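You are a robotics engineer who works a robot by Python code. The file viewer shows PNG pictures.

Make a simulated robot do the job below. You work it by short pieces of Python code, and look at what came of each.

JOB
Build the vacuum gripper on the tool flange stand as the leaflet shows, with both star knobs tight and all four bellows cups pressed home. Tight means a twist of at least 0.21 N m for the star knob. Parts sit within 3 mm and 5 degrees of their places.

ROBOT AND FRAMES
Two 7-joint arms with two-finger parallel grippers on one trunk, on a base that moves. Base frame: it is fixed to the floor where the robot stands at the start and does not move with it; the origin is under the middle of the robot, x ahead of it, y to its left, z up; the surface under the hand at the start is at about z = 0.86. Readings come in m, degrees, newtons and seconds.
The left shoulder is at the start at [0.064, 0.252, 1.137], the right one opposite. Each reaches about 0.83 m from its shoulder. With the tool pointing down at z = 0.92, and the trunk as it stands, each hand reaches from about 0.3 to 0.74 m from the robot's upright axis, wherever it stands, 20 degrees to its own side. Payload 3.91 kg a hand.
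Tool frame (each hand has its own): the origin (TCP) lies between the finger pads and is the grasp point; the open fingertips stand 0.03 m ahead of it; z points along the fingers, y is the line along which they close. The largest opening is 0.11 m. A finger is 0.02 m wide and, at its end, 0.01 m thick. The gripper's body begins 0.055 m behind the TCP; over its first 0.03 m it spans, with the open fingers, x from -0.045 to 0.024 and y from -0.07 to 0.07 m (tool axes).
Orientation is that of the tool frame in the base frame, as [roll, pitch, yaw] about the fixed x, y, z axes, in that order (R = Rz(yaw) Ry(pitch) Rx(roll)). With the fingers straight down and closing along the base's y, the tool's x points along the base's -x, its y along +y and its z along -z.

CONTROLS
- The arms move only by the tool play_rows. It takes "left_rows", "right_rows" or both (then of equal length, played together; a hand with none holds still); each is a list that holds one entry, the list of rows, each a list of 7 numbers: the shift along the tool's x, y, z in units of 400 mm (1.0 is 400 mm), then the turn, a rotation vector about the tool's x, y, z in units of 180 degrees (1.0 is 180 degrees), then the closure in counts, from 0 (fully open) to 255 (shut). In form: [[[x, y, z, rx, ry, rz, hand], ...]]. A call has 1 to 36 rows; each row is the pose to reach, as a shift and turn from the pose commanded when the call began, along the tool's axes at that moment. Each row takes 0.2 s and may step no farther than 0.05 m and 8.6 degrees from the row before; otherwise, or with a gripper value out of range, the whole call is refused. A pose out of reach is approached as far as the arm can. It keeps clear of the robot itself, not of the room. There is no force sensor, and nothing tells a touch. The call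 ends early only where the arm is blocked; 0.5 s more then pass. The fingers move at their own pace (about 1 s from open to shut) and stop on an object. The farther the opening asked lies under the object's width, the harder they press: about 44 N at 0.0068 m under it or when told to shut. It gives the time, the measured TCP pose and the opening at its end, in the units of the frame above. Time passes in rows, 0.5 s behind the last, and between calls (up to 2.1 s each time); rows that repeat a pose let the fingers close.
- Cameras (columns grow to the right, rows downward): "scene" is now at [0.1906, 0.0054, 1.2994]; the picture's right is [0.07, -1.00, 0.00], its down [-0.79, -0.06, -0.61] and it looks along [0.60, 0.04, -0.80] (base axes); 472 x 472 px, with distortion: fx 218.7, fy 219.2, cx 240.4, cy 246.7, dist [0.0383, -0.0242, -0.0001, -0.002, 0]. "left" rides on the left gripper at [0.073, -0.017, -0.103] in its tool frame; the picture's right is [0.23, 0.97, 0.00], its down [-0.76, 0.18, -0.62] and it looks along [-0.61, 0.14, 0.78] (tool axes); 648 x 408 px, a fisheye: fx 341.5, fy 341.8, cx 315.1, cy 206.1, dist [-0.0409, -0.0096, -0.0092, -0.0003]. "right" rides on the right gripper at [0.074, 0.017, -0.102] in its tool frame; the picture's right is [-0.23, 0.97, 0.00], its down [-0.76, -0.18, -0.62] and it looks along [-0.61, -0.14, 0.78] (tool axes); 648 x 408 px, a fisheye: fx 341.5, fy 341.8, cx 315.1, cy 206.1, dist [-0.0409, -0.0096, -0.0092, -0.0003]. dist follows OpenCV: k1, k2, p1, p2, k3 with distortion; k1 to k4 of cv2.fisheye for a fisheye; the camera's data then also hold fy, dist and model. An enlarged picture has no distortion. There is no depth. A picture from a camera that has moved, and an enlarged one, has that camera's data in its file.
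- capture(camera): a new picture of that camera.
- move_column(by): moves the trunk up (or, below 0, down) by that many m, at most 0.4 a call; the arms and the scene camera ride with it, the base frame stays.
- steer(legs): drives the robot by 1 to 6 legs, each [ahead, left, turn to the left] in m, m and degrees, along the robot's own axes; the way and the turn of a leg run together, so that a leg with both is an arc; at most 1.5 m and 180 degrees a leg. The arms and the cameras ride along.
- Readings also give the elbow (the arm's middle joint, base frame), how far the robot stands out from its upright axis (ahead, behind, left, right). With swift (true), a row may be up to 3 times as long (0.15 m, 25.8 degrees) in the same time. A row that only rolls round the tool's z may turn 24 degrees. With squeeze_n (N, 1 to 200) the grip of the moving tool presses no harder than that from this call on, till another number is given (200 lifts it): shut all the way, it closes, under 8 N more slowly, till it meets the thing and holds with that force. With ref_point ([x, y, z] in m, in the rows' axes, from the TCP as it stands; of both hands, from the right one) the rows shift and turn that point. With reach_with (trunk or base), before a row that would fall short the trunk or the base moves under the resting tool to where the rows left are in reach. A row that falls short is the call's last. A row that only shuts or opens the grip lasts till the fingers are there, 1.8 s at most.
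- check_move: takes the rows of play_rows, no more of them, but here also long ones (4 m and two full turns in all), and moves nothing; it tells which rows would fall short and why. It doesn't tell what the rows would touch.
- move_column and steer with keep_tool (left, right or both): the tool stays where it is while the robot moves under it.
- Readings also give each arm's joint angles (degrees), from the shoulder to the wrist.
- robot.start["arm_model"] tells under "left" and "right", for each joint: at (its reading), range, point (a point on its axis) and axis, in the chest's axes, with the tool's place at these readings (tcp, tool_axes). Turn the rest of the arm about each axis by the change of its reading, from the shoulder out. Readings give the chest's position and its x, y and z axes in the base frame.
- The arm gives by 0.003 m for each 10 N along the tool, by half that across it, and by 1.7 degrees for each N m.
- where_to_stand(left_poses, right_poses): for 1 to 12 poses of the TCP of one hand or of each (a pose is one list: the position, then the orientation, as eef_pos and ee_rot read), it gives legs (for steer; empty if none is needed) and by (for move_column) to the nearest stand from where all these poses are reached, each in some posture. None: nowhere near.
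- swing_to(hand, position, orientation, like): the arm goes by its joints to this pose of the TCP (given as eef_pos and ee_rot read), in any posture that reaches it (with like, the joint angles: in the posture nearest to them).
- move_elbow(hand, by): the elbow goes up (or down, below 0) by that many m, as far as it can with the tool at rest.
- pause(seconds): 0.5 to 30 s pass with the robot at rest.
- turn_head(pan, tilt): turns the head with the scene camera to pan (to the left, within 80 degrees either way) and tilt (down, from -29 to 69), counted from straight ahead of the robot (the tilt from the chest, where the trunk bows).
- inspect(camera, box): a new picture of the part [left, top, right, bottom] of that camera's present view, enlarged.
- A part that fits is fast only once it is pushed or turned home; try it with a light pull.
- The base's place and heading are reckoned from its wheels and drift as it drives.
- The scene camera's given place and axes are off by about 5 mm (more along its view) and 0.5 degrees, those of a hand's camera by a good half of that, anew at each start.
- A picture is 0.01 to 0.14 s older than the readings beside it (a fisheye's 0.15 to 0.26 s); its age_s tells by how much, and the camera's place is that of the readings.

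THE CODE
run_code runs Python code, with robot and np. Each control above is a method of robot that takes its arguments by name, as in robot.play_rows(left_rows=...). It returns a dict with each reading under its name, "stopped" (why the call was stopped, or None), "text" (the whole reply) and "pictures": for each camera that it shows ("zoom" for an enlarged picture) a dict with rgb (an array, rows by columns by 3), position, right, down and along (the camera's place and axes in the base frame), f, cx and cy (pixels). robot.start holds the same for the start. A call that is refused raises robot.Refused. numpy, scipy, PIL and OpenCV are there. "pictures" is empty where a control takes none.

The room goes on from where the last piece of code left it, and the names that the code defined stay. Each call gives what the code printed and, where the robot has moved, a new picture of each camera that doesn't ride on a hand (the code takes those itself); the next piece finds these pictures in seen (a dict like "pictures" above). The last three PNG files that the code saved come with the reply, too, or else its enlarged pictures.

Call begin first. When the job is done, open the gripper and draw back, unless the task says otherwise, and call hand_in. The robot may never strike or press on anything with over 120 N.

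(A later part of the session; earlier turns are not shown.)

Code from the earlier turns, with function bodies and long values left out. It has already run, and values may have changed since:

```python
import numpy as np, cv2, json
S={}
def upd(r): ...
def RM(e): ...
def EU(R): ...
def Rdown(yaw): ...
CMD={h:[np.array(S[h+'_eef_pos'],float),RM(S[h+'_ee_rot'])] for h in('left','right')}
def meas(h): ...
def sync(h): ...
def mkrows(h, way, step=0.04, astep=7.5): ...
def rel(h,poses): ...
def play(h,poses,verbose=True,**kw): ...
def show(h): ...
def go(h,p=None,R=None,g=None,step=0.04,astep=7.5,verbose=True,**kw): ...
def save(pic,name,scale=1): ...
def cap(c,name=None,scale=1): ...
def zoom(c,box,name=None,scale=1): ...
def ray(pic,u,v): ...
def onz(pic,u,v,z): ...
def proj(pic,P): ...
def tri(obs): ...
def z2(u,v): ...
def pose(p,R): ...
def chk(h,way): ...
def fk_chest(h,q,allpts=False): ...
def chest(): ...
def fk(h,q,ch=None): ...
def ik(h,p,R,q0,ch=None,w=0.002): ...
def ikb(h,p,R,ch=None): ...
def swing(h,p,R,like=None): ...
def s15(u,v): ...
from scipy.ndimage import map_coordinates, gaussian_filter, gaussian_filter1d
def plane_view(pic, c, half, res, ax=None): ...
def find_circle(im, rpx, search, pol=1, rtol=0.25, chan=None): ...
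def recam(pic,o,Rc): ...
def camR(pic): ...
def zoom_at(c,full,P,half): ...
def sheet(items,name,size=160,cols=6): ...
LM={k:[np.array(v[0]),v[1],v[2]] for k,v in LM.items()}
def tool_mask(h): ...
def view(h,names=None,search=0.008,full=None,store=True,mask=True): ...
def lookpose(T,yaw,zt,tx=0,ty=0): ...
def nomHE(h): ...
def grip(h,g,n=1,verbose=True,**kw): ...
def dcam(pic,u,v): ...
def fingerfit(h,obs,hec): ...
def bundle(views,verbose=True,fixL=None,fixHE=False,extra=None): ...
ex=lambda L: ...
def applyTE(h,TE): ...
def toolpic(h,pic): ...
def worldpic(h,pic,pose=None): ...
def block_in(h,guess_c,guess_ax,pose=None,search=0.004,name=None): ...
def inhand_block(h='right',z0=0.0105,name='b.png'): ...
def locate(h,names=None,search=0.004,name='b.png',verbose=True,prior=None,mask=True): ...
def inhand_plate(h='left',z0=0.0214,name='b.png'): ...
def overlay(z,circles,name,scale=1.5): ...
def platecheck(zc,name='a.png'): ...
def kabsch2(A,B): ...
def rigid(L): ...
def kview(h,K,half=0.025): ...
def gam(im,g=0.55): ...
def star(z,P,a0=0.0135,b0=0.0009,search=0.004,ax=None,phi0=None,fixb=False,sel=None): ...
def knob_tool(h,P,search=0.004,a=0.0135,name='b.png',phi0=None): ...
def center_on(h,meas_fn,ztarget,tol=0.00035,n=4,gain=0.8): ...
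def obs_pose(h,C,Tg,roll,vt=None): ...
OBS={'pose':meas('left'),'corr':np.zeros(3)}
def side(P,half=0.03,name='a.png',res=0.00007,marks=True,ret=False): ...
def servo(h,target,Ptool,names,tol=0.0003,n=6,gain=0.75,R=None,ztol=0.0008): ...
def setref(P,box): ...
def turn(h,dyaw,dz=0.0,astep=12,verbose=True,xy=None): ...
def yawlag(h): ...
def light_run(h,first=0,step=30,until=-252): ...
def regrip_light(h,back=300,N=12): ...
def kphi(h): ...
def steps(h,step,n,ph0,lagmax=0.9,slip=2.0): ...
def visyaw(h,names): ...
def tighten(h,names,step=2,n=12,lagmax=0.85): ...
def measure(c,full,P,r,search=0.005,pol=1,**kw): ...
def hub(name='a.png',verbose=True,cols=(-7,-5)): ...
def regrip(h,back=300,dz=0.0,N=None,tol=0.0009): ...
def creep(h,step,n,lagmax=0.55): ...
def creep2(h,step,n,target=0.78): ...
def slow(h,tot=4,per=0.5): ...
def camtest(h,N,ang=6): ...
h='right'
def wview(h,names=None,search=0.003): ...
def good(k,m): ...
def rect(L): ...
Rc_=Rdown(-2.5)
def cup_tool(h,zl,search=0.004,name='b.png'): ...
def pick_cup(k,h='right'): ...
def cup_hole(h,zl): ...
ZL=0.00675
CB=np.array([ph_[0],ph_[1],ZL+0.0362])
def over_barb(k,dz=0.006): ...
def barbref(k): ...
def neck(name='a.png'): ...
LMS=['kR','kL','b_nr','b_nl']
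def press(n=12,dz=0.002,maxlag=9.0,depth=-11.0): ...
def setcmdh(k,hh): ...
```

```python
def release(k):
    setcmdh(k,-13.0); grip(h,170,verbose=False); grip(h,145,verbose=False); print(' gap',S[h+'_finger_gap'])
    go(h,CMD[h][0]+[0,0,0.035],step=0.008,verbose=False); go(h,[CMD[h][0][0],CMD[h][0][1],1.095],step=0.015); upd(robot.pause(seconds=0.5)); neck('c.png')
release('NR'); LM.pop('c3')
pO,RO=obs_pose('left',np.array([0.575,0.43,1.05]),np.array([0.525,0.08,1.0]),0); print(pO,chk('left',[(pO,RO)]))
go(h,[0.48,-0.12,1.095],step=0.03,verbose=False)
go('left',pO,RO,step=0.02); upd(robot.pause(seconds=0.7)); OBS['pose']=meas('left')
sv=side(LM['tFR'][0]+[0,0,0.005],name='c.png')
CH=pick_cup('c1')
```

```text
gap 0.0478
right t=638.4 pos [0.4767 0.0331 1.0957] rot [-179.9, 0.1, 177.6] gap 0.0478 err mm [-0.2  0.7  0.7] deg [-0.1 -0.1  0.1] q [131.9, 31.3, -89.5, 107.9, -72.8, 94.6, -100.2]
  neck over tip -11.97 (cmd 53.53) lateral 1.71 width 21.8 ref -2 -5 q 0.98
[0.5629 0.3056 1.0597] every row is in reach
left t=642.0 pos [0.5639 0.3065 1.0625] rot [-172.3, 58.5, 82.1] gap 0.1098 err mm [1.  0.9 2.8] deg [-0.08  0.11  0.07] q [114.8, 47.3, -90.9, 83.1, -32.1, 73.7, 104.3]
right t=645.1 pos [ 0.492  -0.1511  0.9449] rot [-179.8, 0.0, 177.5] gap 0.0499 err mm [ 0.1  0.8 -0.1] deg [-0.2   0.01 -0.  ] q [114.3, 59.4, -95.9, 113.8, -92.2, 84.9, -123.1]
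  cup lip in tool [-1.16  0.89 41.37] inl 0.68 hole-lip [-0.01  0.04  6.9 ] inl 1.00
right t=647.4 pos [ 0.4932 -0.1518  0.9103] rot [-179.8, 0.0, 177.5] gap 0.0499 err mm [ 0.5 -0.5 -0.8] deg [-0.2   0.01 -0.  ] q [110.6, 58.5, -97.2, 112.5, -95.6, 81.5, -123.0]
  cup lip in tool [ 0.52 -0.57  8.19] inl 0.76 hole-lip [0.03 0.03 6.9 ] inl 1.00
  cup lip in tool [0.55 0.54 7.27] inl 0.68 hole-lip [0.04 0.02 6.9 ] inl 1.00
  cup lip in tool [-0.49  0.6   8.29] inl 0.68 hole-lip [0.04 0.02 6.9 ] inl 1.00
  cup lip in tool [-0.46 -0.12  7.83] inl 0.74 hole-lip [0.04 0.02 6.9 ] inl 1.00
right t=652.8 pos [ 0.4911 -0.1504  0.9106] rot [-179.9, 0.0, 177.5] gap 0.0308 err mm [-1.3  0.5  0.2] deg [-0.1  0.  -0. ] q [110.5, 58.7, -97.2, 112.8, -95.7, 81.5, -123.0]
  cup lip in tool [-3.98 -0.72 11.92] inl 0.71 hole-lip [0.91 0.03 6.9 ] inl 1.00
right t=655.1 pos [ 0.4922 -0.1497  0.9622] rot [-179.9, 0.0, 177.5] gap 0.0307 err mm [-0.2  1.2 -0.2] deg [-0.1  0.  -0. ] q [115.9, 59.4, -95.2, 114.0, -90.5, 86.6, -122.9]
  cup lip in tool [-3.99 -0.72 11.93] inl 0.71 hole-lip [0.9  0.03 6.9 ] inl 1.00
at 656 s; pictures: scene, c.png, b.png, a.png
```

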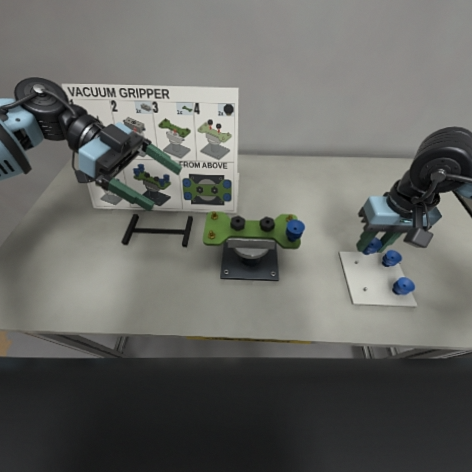

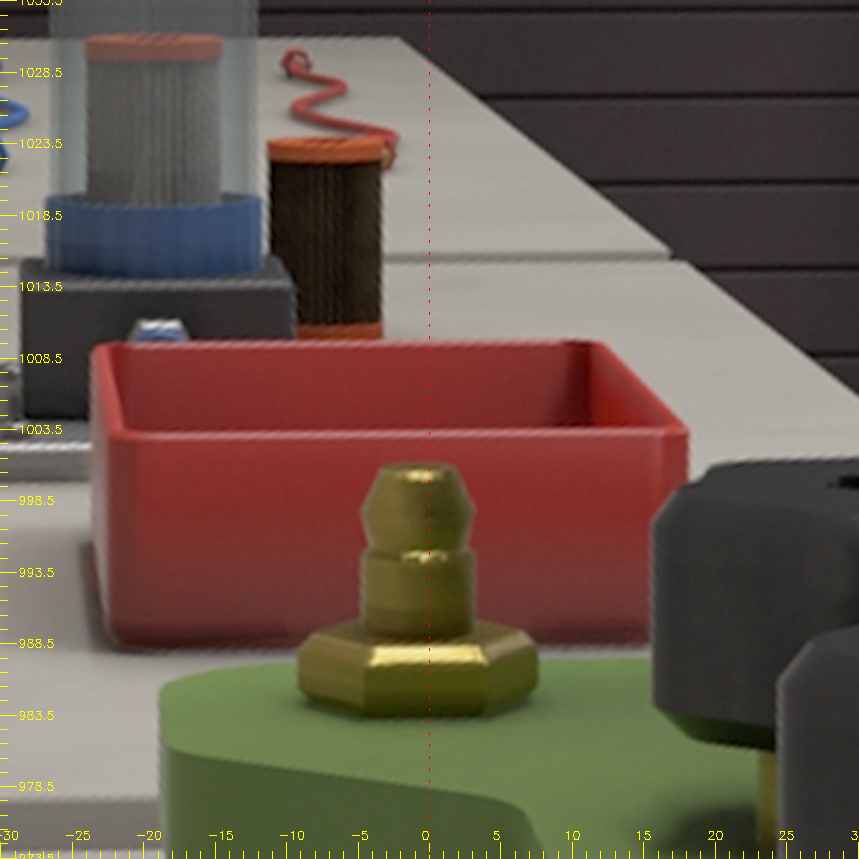

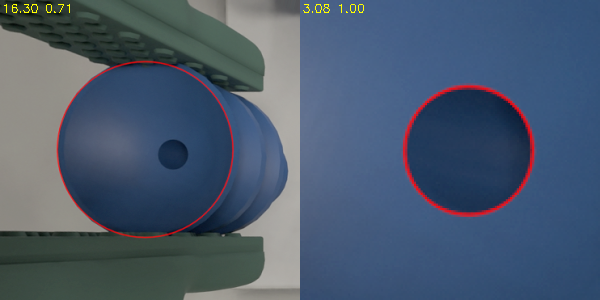

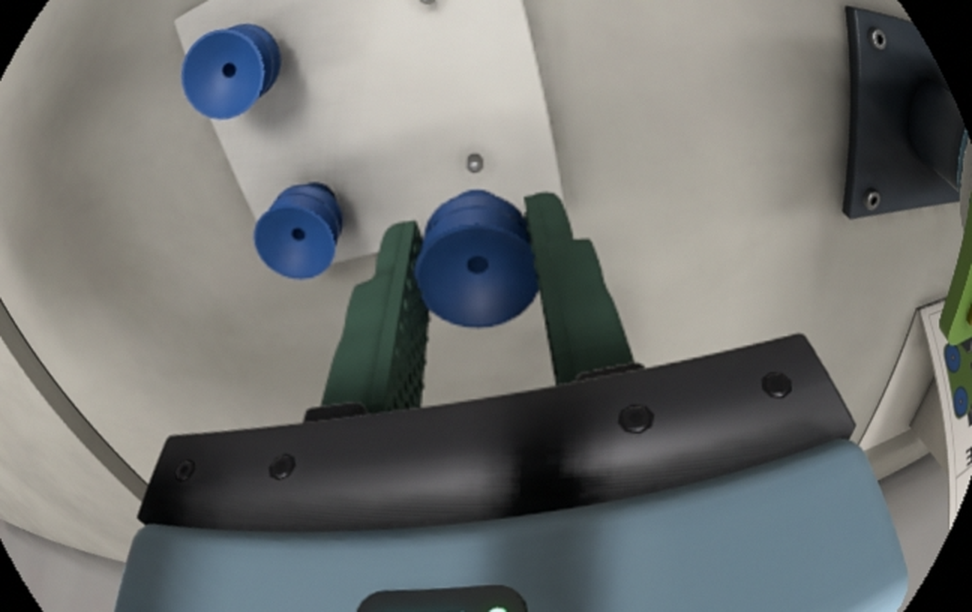

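```python
LM.pop('c1'); ZL=0.00783; ph_=cup_hole(h,ZL); CB=np.array([ph_[0],ph_[1],ZL+0.0362])
def barbref(k):
    B=LM['t'+k][0]; sv=side(B+[0,0,0.005],name=None); im=sv['im'].astype(np.float32); n=sv['n']; res=sv['res']*1e3
    sc_=np.minimum(im[...,0]-im[...,2],im[...,1]-im[...,2])/(im.sum(2)+20)-2*np.maximum(im[...,1]-im[...,0],0)/(im.sum(2)+20); sc_=gaussian_filter(np.clip(sc_,0,0.2),1.5)
    r0=int(n+12/res); row=sc_[r0-12:r0+12].mean(0); d=np.gradient(row); a=int(n-7/res); b=int(n+7/res)
    xl=a+np.argmax(d[a:n-20]); xr=n+20+np.argmin(d[n+20:b]); xc=(xl+xr)/2
    col=gaussian_filter1d(im[:,int(xc-15):int(xc+15)].mean(1),1.5,axis=0); d=np.linalg.norm(np.gradient(col,axis=0),axis=1); a=int(n+1.5/res); b=int(n+7.5/res); dd=d[a:b]; i=np.argmax(dd>0.45*dd.max()); yt=a+i+np.argmax(dd[i:i+5])
    el=(sv['pl']['position'][2]-B[2])/np.hypot(*(sv['pl']['position']-B)[:2]); yt+=2.3*el/res
    box=(int(xc-10/res),int(yt+14.5/res),int(xc+10/res),int(yt+21/res))
    OBS['ref']=(B+[0,0,0.005],box,cv2.cvtColor(sv['im'],cv2.COLOR_RGB2GRAY).astype(np.float32)[box[1]:box[3],box[0]:box[2]]); OBS['barb']=(xc,yt,el)
    print('  barb in side view: x %.1f tip y %.1f width %.2f'%(xc,yt,(xr-xl)*res))
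def neck(name='a.png'):
    P,box,tpl=OBS['ref']; xc,yt,el=OBS['barb']; sv=side(P,name=name); im=sv['im'].astype(np.float32); res=sv['res']*1e3; n=sv['n']
    g=cv2.cvtColor(sv['im'],cv2.COLOR_RGB2GRAY).astype(np.float32); m=40; sub=g[box[1]-m:box[3]+m,box[0]-m:box[2]+m]
    c=cv2.matchTemplate(sub,tpl,cv2.TM_CCOEFF_NORMED); j,i=np.unravel_index(np.argmax(c),c.shape); dx=i-m; dy=j-m
    bl=np.clip((im[...,2]-im[...,0])/(im.sum(2)+15),-0.05,1); x=xc+dx
    pr=gaussian_filter1d(bl[:,int(x-3/res):int(x+3/res)].mean(1),1.5); d=np.gradient(pr); lo=int(yt+dy-10/res); hi=int(yt+dy+14.5/res); k=lo+np.argmin(d[lo:hi])
    hgt=-(k-dy-yt)*res+el*9.3
    row=gaussian_filter1d(bl[k-70:k-40].mean(0),1.5); d=np.gradient(row); a=int(x-13/res); b=int(x+13/res); xl=a+np.argmax(d[a:int(x-6/res)]); xr=int(x+6/res)+np.argmin(d[int(x+6/res):b])
    lat=((xl+xr)/2-x)*res; cmdh=(CMD['right'][0][2]-CB[2]-(P[2]-0.005))*1e3
    print('  neck over tip %.2f (cmd %.2f) lateral %.2f width %.1f ref %d %d q %.2f'%(hgt,cmdh,lat,(xr-xl)*res,dx,dy,c.max())); return hgt,cmdh,lat
over_barb('FR',0.007); barbref('FR'); neck()
go(h,CMD[h][0]+[0,0,-0.0045],step=0.002,verbose=False); upd(robot.pause(seconds=0.6))
p,R,e=servo(h,LM['tFR'][0]+[0,0,0.002],CB,['kR','kL','b_fr','b_nr','b_nl','tNL'],tol=0.00045,gain=0.65,n=5); neck(); cap(h,'c.png',1.5)
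```

```text
hole in tool [-0.42 -0.13 14.73] r 2.981 inl 1.00
right t=661.1 pos [0.5296 0.032  1.0485] rot [179.8, -0.1, 177.5] gap 0.0307 err mm [ 1.5  0.8 -1. ] deg [ 0.2   0.09 -0.  ] q [123.3, 28.9, -90.7, 98.3, -80.8, 92.6, -108.0]
  barb in side view: x 418.5 tip y 467.5 width 7.35
  neck over tip 7.40 (cmd 7.00) lateral -0.73 width 18.9 ref 0 0 q 1.00
  servo err mm [-0.76 -0.37 -0.3 ] ['kR', 'kL'] tilt [-0.04  0.08]
  servo err mm [ 0.15  0.61 -0.17] ['kR', 'kL'] tilt [-0.06  0.13]
  servo err mm [ 0.18 -0.39 -0.1 ] ['kR', 'kL'] tilt [-0.06  0.16]
  neck over tip 2.64 (cmd 2.19) lateral 0.35 width 18.4 ref 0 1 q 0.99
at 665 s; pictures: scene, b.png, a.png, c.png
```

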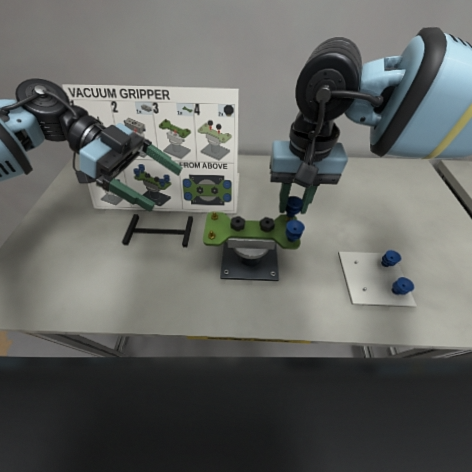

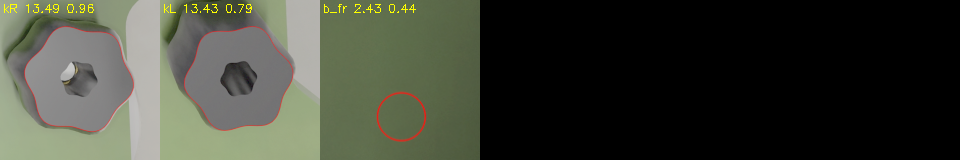

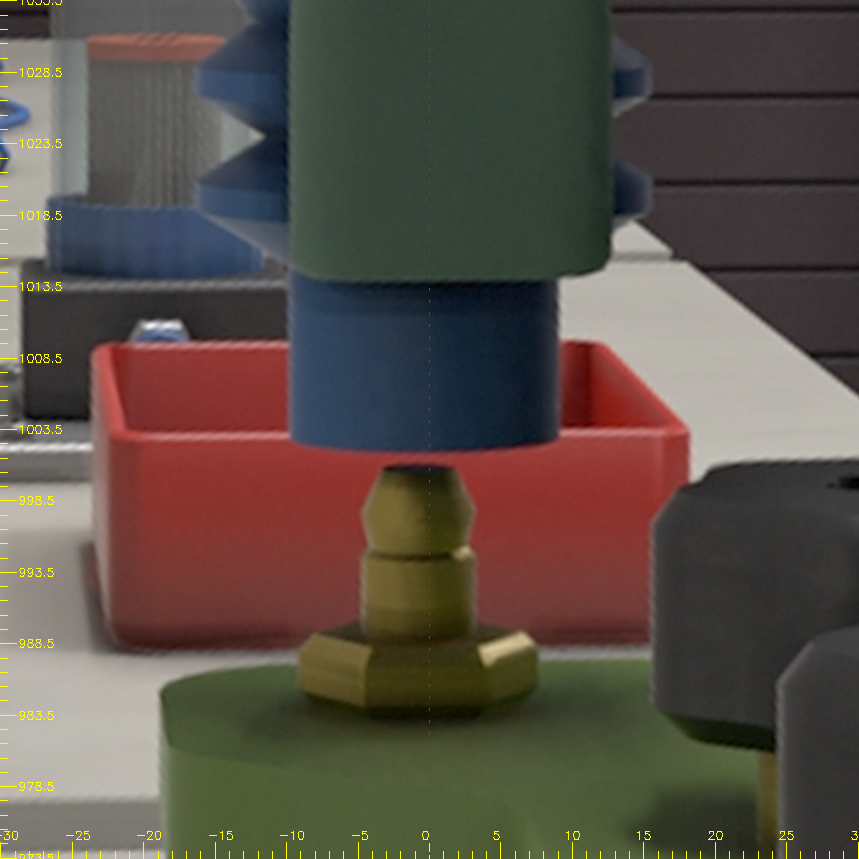

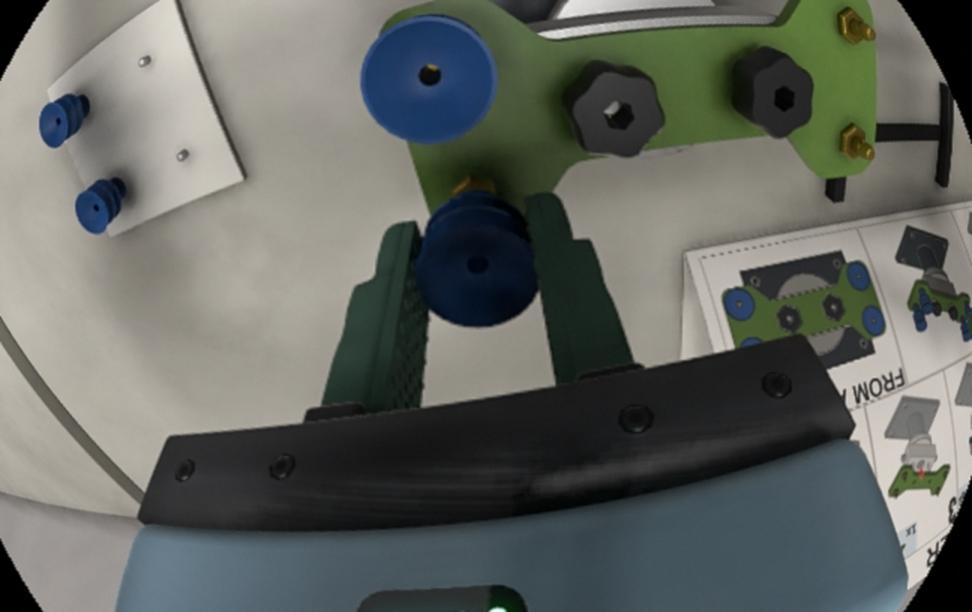

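```python
def press(n=14,dz=0.002,depth=-11.2):
    for i in range(n):
        r=go(h,CMD[h][0]+[0,0,-dz],step=0.001,verbose=False); upd(robot.pause(seconds=0.5)); hg,ch_,lat=neck()
        if r['stopped'] or (hg>-4 and hg-ch_>3) or hg-ch_>9: print('blocked'); return False
        if hg<depth and hg-ch_>5: break
    cup_hole(h,ZL); show(h); return hg<depth
def pulltest(k):
    for hh in(-11.6,-10.3,-9.3):
        setcmdh(k,hh); hg,_,_=neck()
        if hg>-11.0: print('came up'); return False
    return True
ok=press() and pulltest('FR'); print(ok)
if ok: release('FR')
```

```text
neck over tip 1.03 (cmd 0.19) lateral 1.29 width 18.5 ref 0 1 q 0.99
  neck over tip -1.14 (cmd -1.81) lateral 1.08 width 18.3 ref 1 1 q 0.99
  neck over tip -3.59 (cmd -3.81) lateral 0.24 width 18.3 ref 1 1 q 0.98
  neck over tip -5.83 (cmd -5.81) lateral 0.17 width 18.3 ref 1 1 q 0.97
  neck over tip -6.88 (cmd -7.81) lateral 0.17 width 18.3 ref 1 2 q 0.97
  neck over tip -9.05 (cmd -9.81) lateral 0.38 width 18.3 ref 4 0 q 0.95
  neck over tip -11.57 (cmd -11.81) lateral 0.24 width 18.5 ref 2 3 q 0.94
  neck over tip -11.57 (cmd -13.81) lateral -0.21 width 18.4 ref 1 2 q 0.95
  neck over tip -11.57 (cmd -15.81) lateral -0.21 width 18.4 ref -1 1 q 0.94
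  neck over tip -11.57 (cmd -17.81) lateral -0.24 width 18.5 ref -7 5 q 0.94
  hole in tool [-0.44 -0.13 14.73] r 2.973 inl 1.00
right t=676.7 pos [0.5292 0.0319 1.0302] rot [-179.8, 0.1, 177.5] gap 0.0307 err mm [1.5 0.6 5.5] deg [-0.2  -0.09 -0.  ] q [121.6, 29.0, -91.5, 99.0, -82.8, 91.4, -107.6]
  neck over tip -11.57 (cmd -11.60) lateral -0.21 width 18.4 ref 7 6 q 0.94
  neck over tip -11.64 (cmd -10.30) lateral -0.21 width 18.4 ref 8 3 q 0.94
  neck over tip -11.57 (cmd -9.30) lateral -0.17 width 18.5 ref 9 2 q 0.94
True
 gap 0.0478
right t=685.0 pos [0.5267 0.0318 1.096 ] rot [-179.9, 0.1, 177.5] gap 0.0478 err mm [-1.   0.5  1. ] deg [-0.1 -0.1 -0. ] q [126.9, 28.2, -87.5, 96.5, -77.4, 97.4, -108.3]
  neck over tip -11.99 (cmd 52.47) lateral -0.07 width 18.4 ref 2 -1 q 0.98
at 685 s; pictures: scene, a.png, c.png
```

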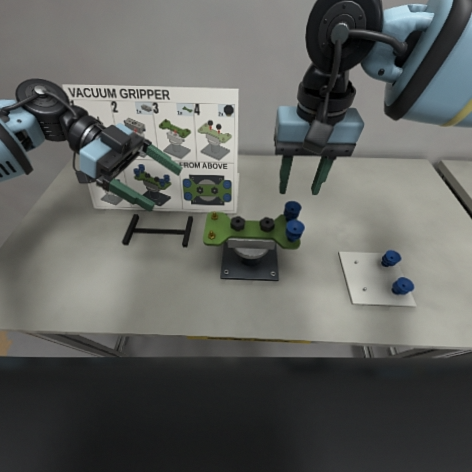

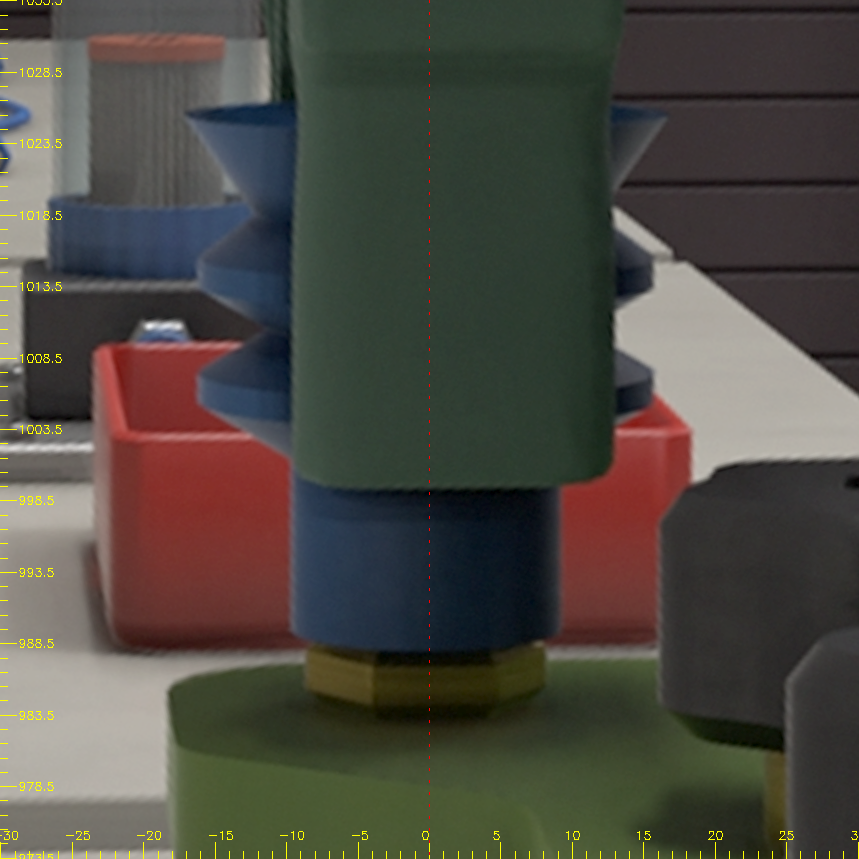

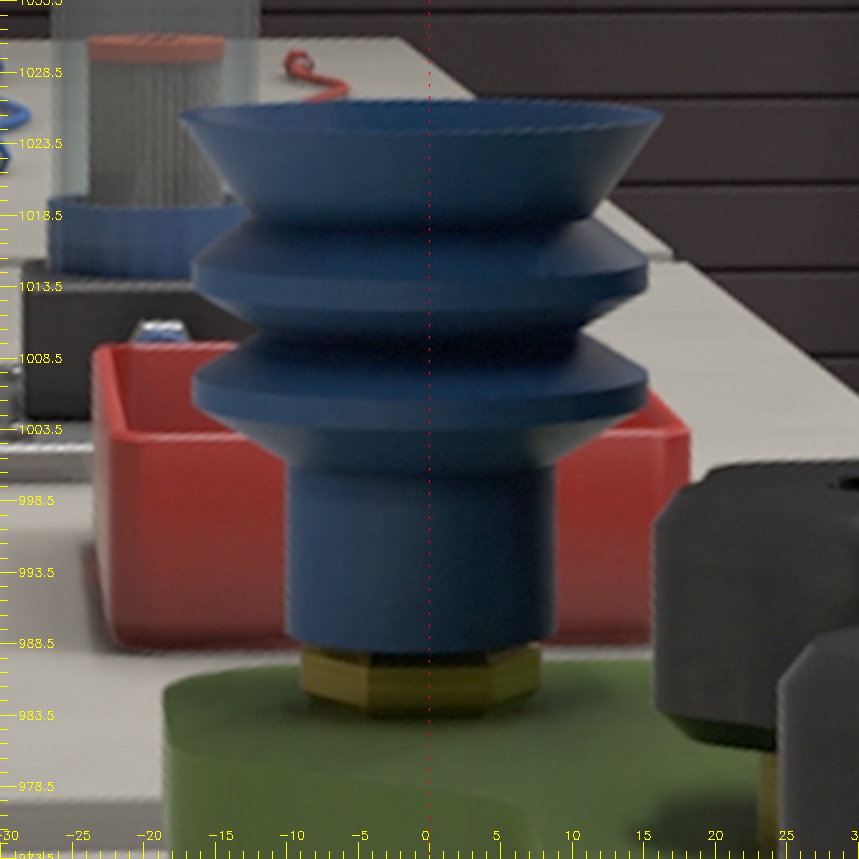

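```python
def observe(C,Tg):
    pO,RO=obs_pose('left',np.array(C),np.array(Tg),0); go('left',pO,RO,step=0.02); upd(robot.pause(seconds=0.7)); OBS['pose']=meas('left')
def pick_cup(k,h='right'):
    P=LM[k][0]
    go(h,[P[0],P[1],0.99],Rc_,g=140,step=0.03,verbose=False)
    go(h,[P[0],P[1],0.945],Rc_,step=0.012); upd(robot.pause(seconds=0.7))
    c,ml,mh,tp=cup_tool(h,0.0423); save(tp,'a.png',1.5)
    if ml['inl']<0.55 or mh['inl']<0.8 or np.hypot(c[0],c[1])>0.004: print('cup not where expected'); return None
    go(h,CMD[h][0]+Rc_@((c-[0,0,0.0075])*[0.7,0.7,1]),Rc_,step=0.005); upd(robot.pause(seconds=0.7))
    c=center_on(h,lambda:cup_tool(h,0.0075)[0],0.0075,tol=0.0007,gain=0.6,n=4)
    if np.hypot(c[0],c[1])>0.002: print('off centre'); return None
    grip(h,168,verbose=False); grip(h,255,n=2)
    go(h,CMD[h][0]+[0,0,0.012],step=0.003,verbose=False); go(h,CMD[h][0]+[0,0,0.04],step=0.01); upd(robot.pause(seconds=0.6))
    ph=cup_hole(h,c[2]); cap(h,'a.png',1.5); return c[2],np.array([ph[0],ph[1],c[2]+0.0362])
go(h,[0.49,-0.18,1.095],step=0.03,verbose=False)
observe([0.46,0.47,1.05],[0.525,0.17,1.0]); sv=side(LM['tFL'][0]+[0,0,0.005],name='c.png')
r_=pick_cup('c2'); print(r_)
```

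```text
left t=689.2 pos [0.4928 0.35   1.057 ] rot [-172.5, 57.5, 102.3] gap 0.1098 err mm [ 0.9  1.  -0.1] deg [-0.29 -0.07  0.09] q [116.1, 70.3, -94.0, 112.7, -40.9, 51.3, 121.5]
right t=692.5 pos [ 0.4896 -0.2243  0.9443] rot [-179.9, 0.0, 177.5] gap 0.05 err mm [ 0.4 -0.1 -0.7] deg [-0.1  0.  -0. ] q [113.6, 68.2, -95.4, 111.1, -92.2, 84.9, -134.6]
  cup lip in tool [-0.39  0.61 41.49] inl 0.71 hole-lip [-0.01  0.04  6.9 ] inl 1.00
right t=694.8 pos [ 0.4895 -0.2233  0.9097] rot [-179.9, 0.0, 177.5] gap 0.05 err mm [ 0.   0.5 -1.3] deg [-0.1  0.  -0. ] q [109.8, 67.6, -96.7, 110.2, -95.2, 80.9, -134.5]
  cup lip in tool [-0.81  0.28  7.29] inl 0.68 hole-lip [0.04 0.02 6.9 ] inl 1.00
  cup lip in tool [0.21 0.22 7.38] inl 0.68 hole-lip [0.04 0.02 6.9 ] inl 1.00
right t=697.9 pos [ 0.4897 -0.223   0.9106] rot [-179.9, 0.0, 177.5] gap 0.0309 err mm [-0.3  0.6 -0.5] deg [-0.1  0.  -0. ] q [109.8, 67.5, -96.6, 110.0, -95.1, 80.9, -134.5]
right t=700.4 pos [ 0.4899 -0.2218  0.9628] rot [-179.8, 0.0, 177.5] gap 0.0308 err mm [-0.1  1.8 -0.3] deg [-0.2   0.01 -0.  ] q [116.0, 68.1, -95.0, 111.1, -90.4, 87.0, -134.6]
  hole in tool [ 0.25 -0.14 14.28] r 2.978 inl 1.00
(np.float64(0.007379663515223414), array([ 0.0003, -0.0001,  0.0436]))
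at 701 s; pictures: scene, c.png, b.png, a.png
```

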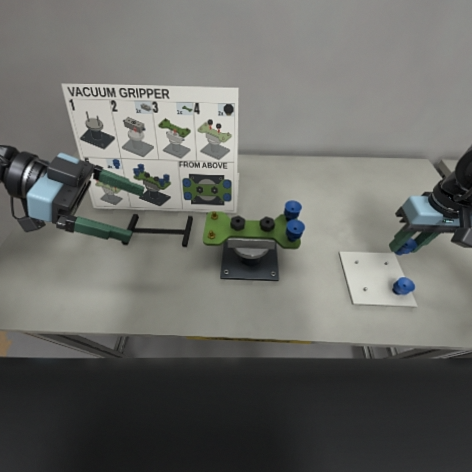

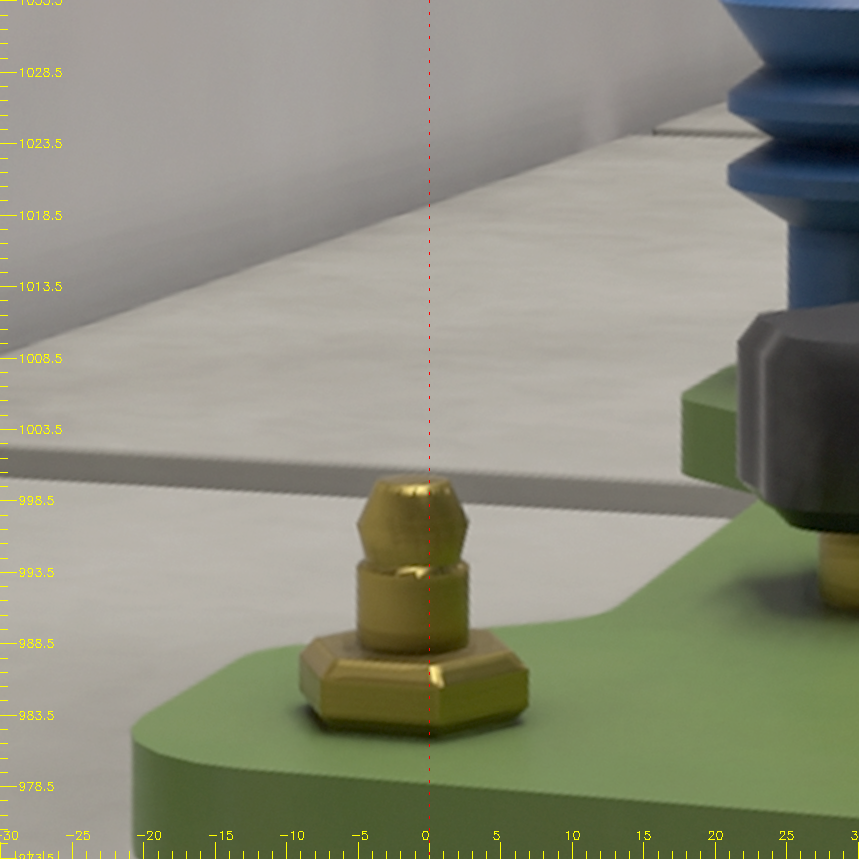

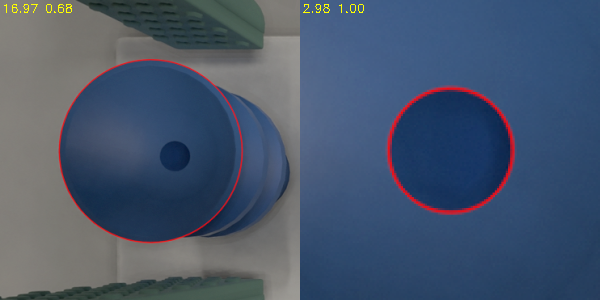

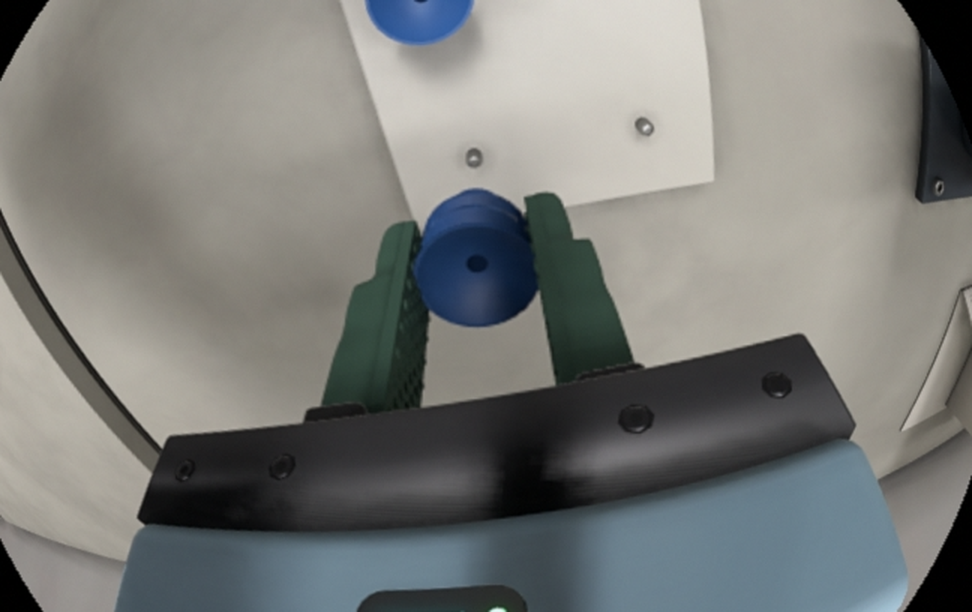

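```python
LM.pop('c2'); ZL,CB=r_
over_barb('FL',0.007); barbref('FL'); neck()
go(h,CMD[h][0]+[0,0,-0.0045],step=0.002,verbose=False); upd(robot.pause(seconds=0.6))
p,R,e=servo(h,LM['tFL'][0]+[0,0,0.002],CB,['kR','kL','b_fl','b_nr','b_nl','tNL'],tol=0.00045,gain=0.65,n=5); neck(); cap(h,'c.png',1.5)
```

```text
right t=708.1 pos [0.5357 0.1928 1.0475] rot [179.8, 0.0, 177.4] gap 0.0308 err mm [-0.3 -0.1 -1.5] deg [ 0.2  -0.01 -0.1 ] q [123.2, 2.2, -90.4, 76.2, -80.7, 92.0, -103.4]
  barb in side view: x 411.5 tip y 473.9 width 7.63
  neck over tip 6.14 (cmd 7.00) lateral 1.15 width 18.6 ref 0 0 q 1.00
  servo err mm [ 0.37 -0.02 -0.19] ['kR', 'kL', 'b_nr', 'tNL'] tilt [-0.11  0.28]
  neck over tip 2.08 (cmd 2.50) lateral 0.45 width 18.6 ref 0 0 q 0.99
at 710 s; pictures: scene, b.png, a.png, c.png
```

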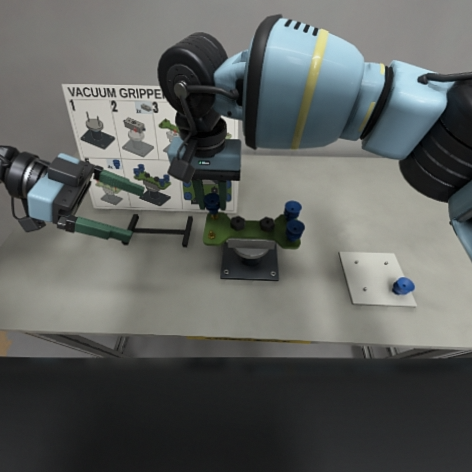

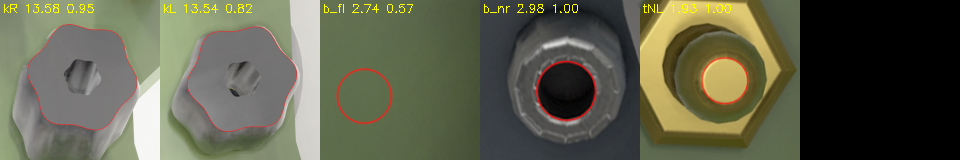

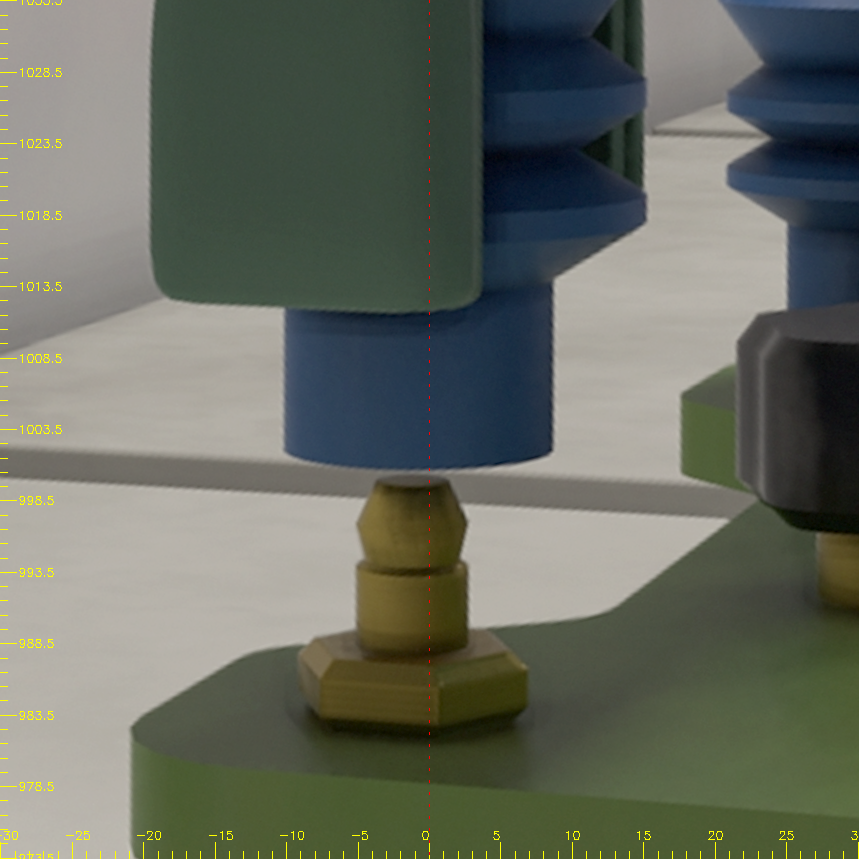

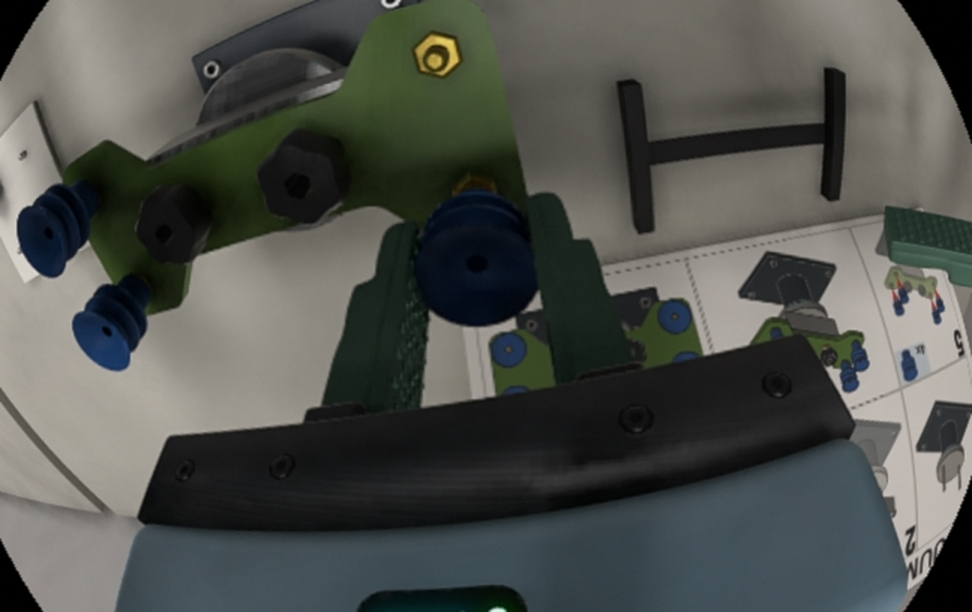

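```python
OBS['barb']=(OBS['barb'][0],480.0,OBS['barb'][2])
go(h,CMD[h][0]+[0.0003,0,0],verbose=False)
ok=press() and pulltest('FL'); print(ok)
if ok: release('FL')
```

```text
neck over tip 0.27 (cmd 0.50) lateral 0.80 width 18.5 ref 0 0 q 0.99
  neck over tip -0.71 (cmd -1.50) lateral 0.77 width 18.5 ref 0 0 q 0.99
  neck over tip -3.02 (cmd -3.50) lateral 0.24 width 18.6 ref 1 0 q 0.99
  neck over tip -5.12 (cmd -5.50) lateral 0.28 width 18.5 ref 1 1 q 0.98
  neck over tip -7.22 (cmd -7.50) lateral 0.28 width 18.5 ref 1 2 q 0.97
  neck over tip -9.46 (cmd -9.50) lateral 0.28 width 18.5 ref 1 2 q 0.96
  neck over tip -10.44 (cmd -11.50) lateral 0.31 width 18.5 ref 1 2 q 0.96
  neck over tip -11.63 (cmd -13.50) lateral 0.00 width 18.5 ref -1 0 q 0.94
  neck over tip -11.56 (cmd -15.50) lateral -0.03 width 18.5 ref -3 1 q 0.94
  neck over tip -11.63 (cmd -17.50) lateral -0.03 width 18.5 ref -6 4 q 0.94
  hole in tool [ 0.23 -0.13 14.28] r 2.973 inl 1.00
right t=722.1 pos [0.5363 0.1937 1.0315] rot [-179.9, 0.0, 177.5] gap 0.0308 err mm [0.  0.8 7. ] deg [-0.1  0.  -0. ] q [123.8, 2.1, -93.0, 76.5, -80.1, 89.9, -103.4]
  neck over tip -11.63 (cmd -11.60) lateral 0.00 width 18.5 ref 0 7 q 0.94
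  neck over tip -11.63 (cmd -10.30) lateral 0.00 width 18.5 ref 2 4 q 0.94
  neck over tip -11.63 (cmd -9.30) lateral 0.00 width 18.5 ref 4 4 q 0.94
True
 gap 0.0478
right t=730.1 pos [0.5358 0.1936 1.0945] rot [-179.9, 0.0, 177.5] gap 0.0478 err mm [-0.5  0.7 -0.5] deg [-0.1  0.  -0. ] q [128.9, 1.1, -88.9, 72.9, -76.3, 95.8, -105.0]
  neck over tip -11.70 (cmd 52.97) lateral 0.14 width 18.5 ref -2 2 q 0.93
at 731 s; pictures: scene, a.png, c.png
```

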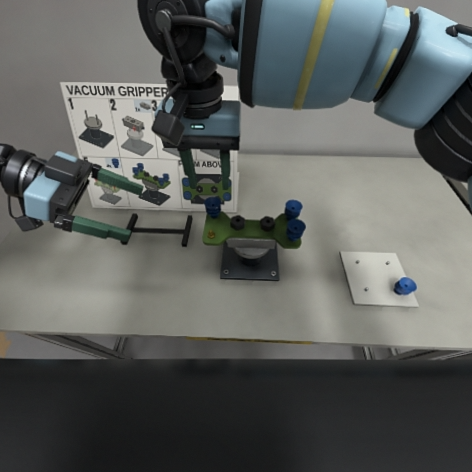

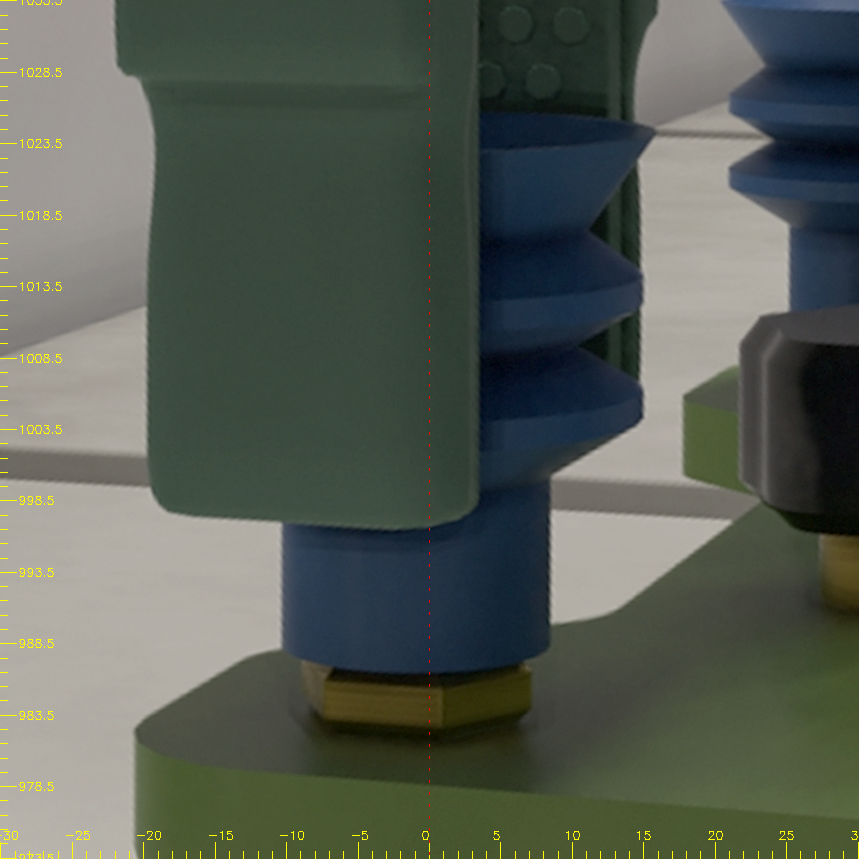

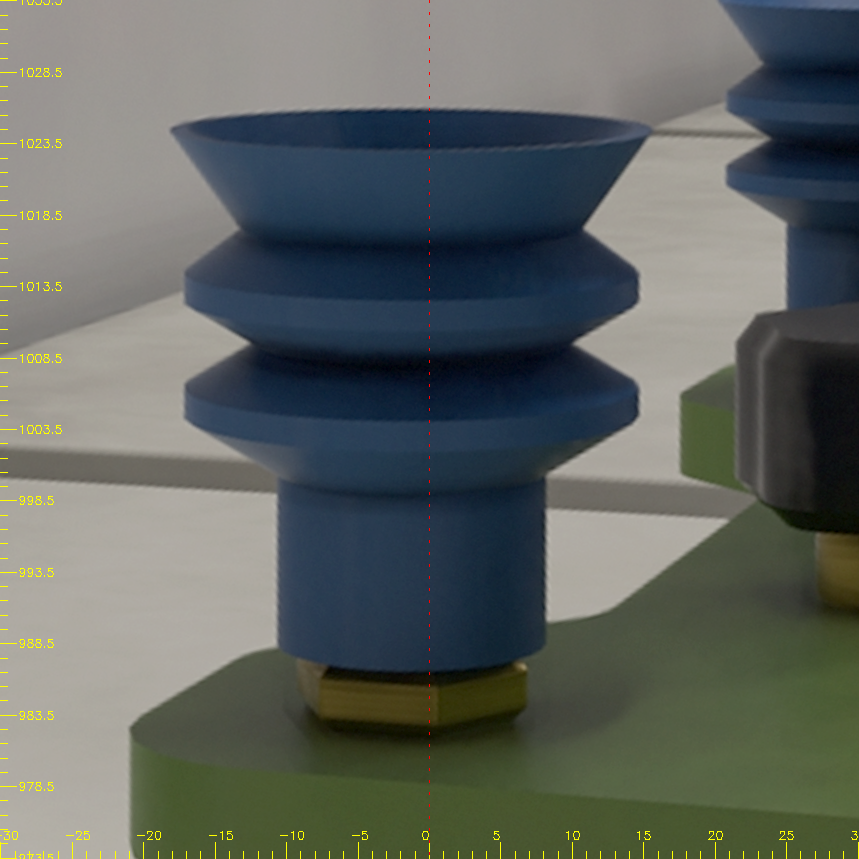

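```python
go(h,[0.44,-0.2,1.095],step=0.03,verbose=False)
observe([0.56,0.47,1.05],[0.49,0.18,1.0])
r_=pick_cup('c4'); print(r_)
if r_:
    LM.pop('c4'); ZL,CB=r_
    over_barb('NL',0.007); barbref('NL'); neck()
    go(h,CMD[h][0]+[0,0,-0.0045],step=0.002,verbose=False); upd(robot.pause(seconds=0.6))
    p,R,e=servo(h,LM['tNL'][0]+[0,0,0.002],CB,['kR','kL','b_nr','b_nl'],tol=0.00045,gain=0.65,n=5); neck(); cap(h,'c.png',1.5)
```

```text
left t=735.2 pos [0.5349 0.3488 1.0585] rot [-172.6, 56.9, 76.6] gap 0.1098 err mm [-1.2  1.7  2. ] deg [ 0.02 -0.07  0.26] q [113.9, 52.3, -90.5, 85.3, -33.2, 80.8, 100.2]
right t=738.4 pos [ 0.4168 -0.2215  0.9456] rot [-179.9, -0.2, 177.5] gap 0.05 err mm [-0.4 -0.1  0.6] deg [-0.09  0.2   0.  ] q [107.8, 78.0, -88.6, 126.5, -93.8, 87.1, -129.1]
  cup lip in tool [-0.48  0.86 43.01] inl 0.68 hole-lip [-0.01  0.04  6.9 ] inl 1.00
right t=741.0 pos [ 0.417  -0.2203  0.9102] rot [-179.9, -0.1, 177.5] gap 0.05 err mm [-0.5  0.5  0.7] deg [-0.1  0.1  0. ] q [103.2, 77.3, -90.8, 125.4, -98.5, 82.3, -128.8]
  cup lip in tool [-0.66  0.36  5.41] inl 0.68 hole-lip [0.04 0.02 6.9 ] inl 1.00
  cup lip in tool [-0.67  0.39  7.48] inl 0.68 hole-lip [0.04 0.01 6.9 ] inl 1.00
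  cup lip in tool [0.38 0.32 7.47] inl 0.68 hole-lip [0.04 0.01 6.9 ] inl 1.00
right t=745.2 pos [ 0.4186 -0.2209  0.9101] rot [-180.0, -0.2, 177.5] gap 0.0311 err mm [ 0.3 -0.5 -0.7] deg [ 0.01  0.2  -0.  ] q [103.4, 77.2, -90.5, 125.3, -98.3, 82.6, -128.9]
right t=747.5 pos [ 0.4183 -0.2184  0.9625] rot [-179.9, -0.1, 177.5] gap 0.0311 err mm [-0.   2.  -0.3] deg [-0.1  0.1  0. ] q [107.8, 77.7, -85.4, 126.5, -92.0, 89.6, -128.8]
  hole in tool [ 0.34 -0.17 14.37] r 2.983 inl 1.00
(np.float64(0.007470309097295333), array([ 0.0003, -0.0002,  0.0437]))
right t=755.1 pos [0.484  0.1945 1.0498] rot [-179.9, -0.2, 177.5] gap 0.0311 err mm [-0.2 -0.7  0.7] deg [-0.09  0.2   0.  ] q [121.8, 4.3, -86.6, 88.2, -82.2, 94.3, -93.2]
  barb in side view: x 420.0 tip y 476.2 width 7.56
  neck over tip 8.41 (cmd 7.00) lateral -0.42 width 18.9 ref 0 0 q 1.00
  servo err mm [-0.57  0.14 -1.5 ] ['kR', 'b_nr', 'b_nl'] tilt [-0.17  0.02]
  servo err mm [ 0.34  0.14 -0.01] ['kR', 'b_nr', 'b_nl'] tilt [-0.18  0.02]
  neck over tip 2.60 (cmd 1.53) lateral 0.70 width 18.6 ref 0 0 q 0.99
at 759 s; pictures: scene, b.png, a.png, c.png
```

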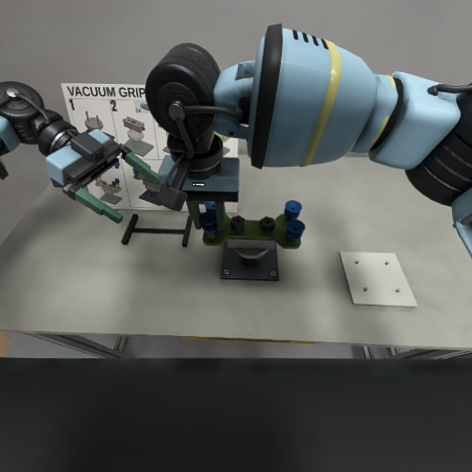

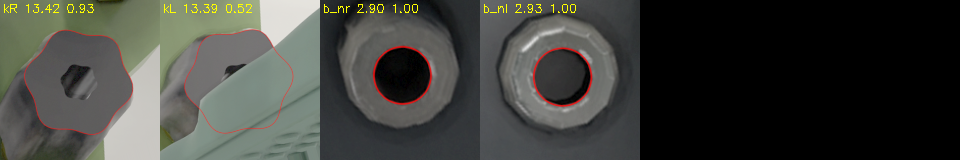

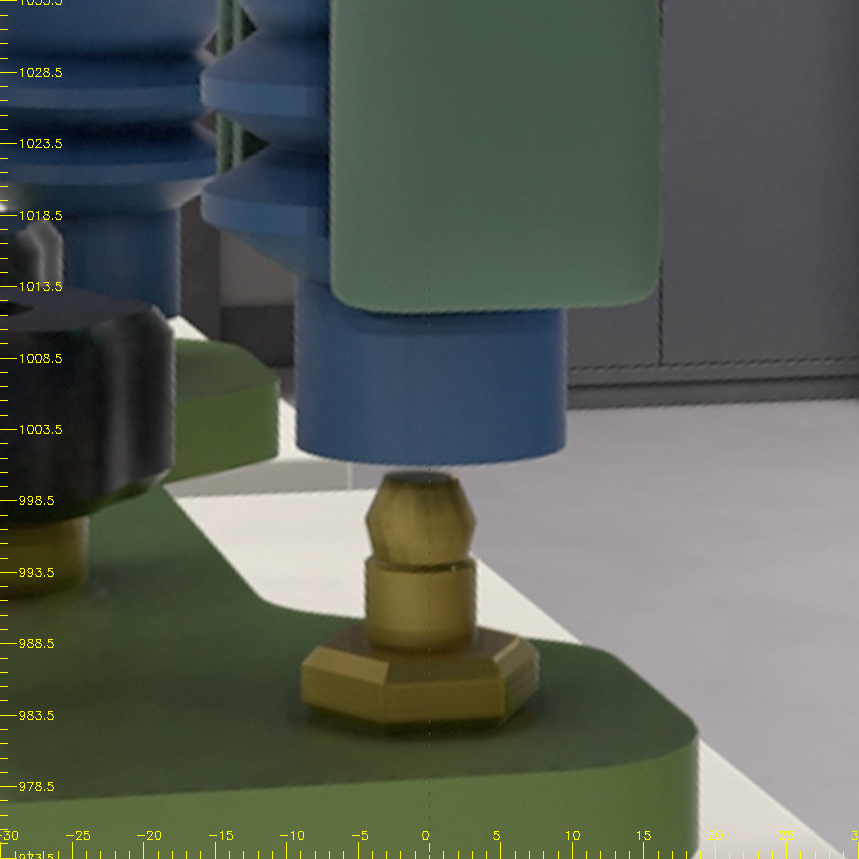

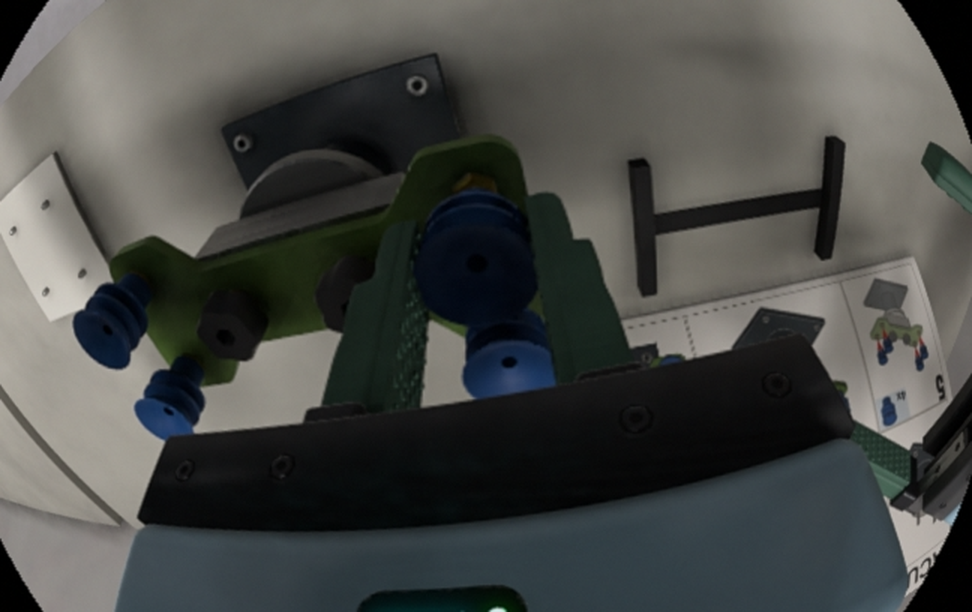

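```python
go(h,CMD[h][0]+[0.0005,0,0],verbose=False)
ok=press() and pulltest('NL'); print(ok)
if ok: release('NL')
```

```text
neck over tip 0.08 (cmd -0.47) lateral -0.31 width 18.7 ref 0 0 q 0.98
  neck over tip -2.30 (cmd -2.47) lateral 0.52 width 18.7 ref 0 1 q 0.97
  neck over tip -5.10 (cmd -4.47) lateral -0.07 width 18.6 ref 0 0 q 0.97
  neck over tip -6.08 (cmd -6.47) lateral -0.10 width 18.7 ref 0 1 q 0.96
  neck over tip -7.62 (cmd -8.47) lateral -0.17 width 18.7 ref 0 1 q 0.95
  neck over tip -9.30 (cmd -10.47) lateral -0.21 width 18.6 ref 0 1 q 0.94
  neck over tip -11.75 (cmd -12.47) lateral -0.03 width 18.7 ref 0 1 q 0.92
  neck over tip -11.75 (cmd -14.47) lateral 0.00 width 18.6 ref -3 -1 q 0.92
  neck over tip -11.75 (cmd -16.47) lateral -0.03 width 18.7 ref -4 2 q 0.92
  neck over tip -11.75 (cmd -18.47) lateral -0.07 width 18.8 ref -3 2 q 0.92
  hole in tool [ 0.29 -0.18 14.37] r 2.977 inl 1.00
right t=770.4 pos [0.4854 0.1958 1.0306] rot [-179.8, 0.0, 177.5] gap 0.031 err mm [1.1 0.5 6.9] deg [-0.2   0.01 -0.  ] q [120.2, 4.1, -87.9, 88.5, -83.9, 93.0, -93.0]
  neck over tip -11.75 (cmd -11.60) lateral -0.03 width 18.7 ref 3 6 q 0.92
  neck over tip -11.75 (cmd -10.30) lateral -0.03 width 18.7 ref 7 0 q 0.92
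  neck over tip -11.75 (cmd -9.30) lateral -0.03 width 18.7 ref 9 -2 q 0.92
True
 gap 0.0476
right t=779.3 pos [0.4847 0.1966 1.0966] rot [179.8, -0.1, 177.5] gap 0.0476 err mm [0.4 1.3 1.6] deg [ 0.2   0.09 -0.  ] q [125.4, 3.4, -83.1, 85.4, -79.0, 98.3, -94.1]
  neck over tip -11.82 (cmd 52.86) lateral 0.00 width 18.6 ref 0 1 q 0.96
at 780 s; pictures: scene, a.png, c.png
```

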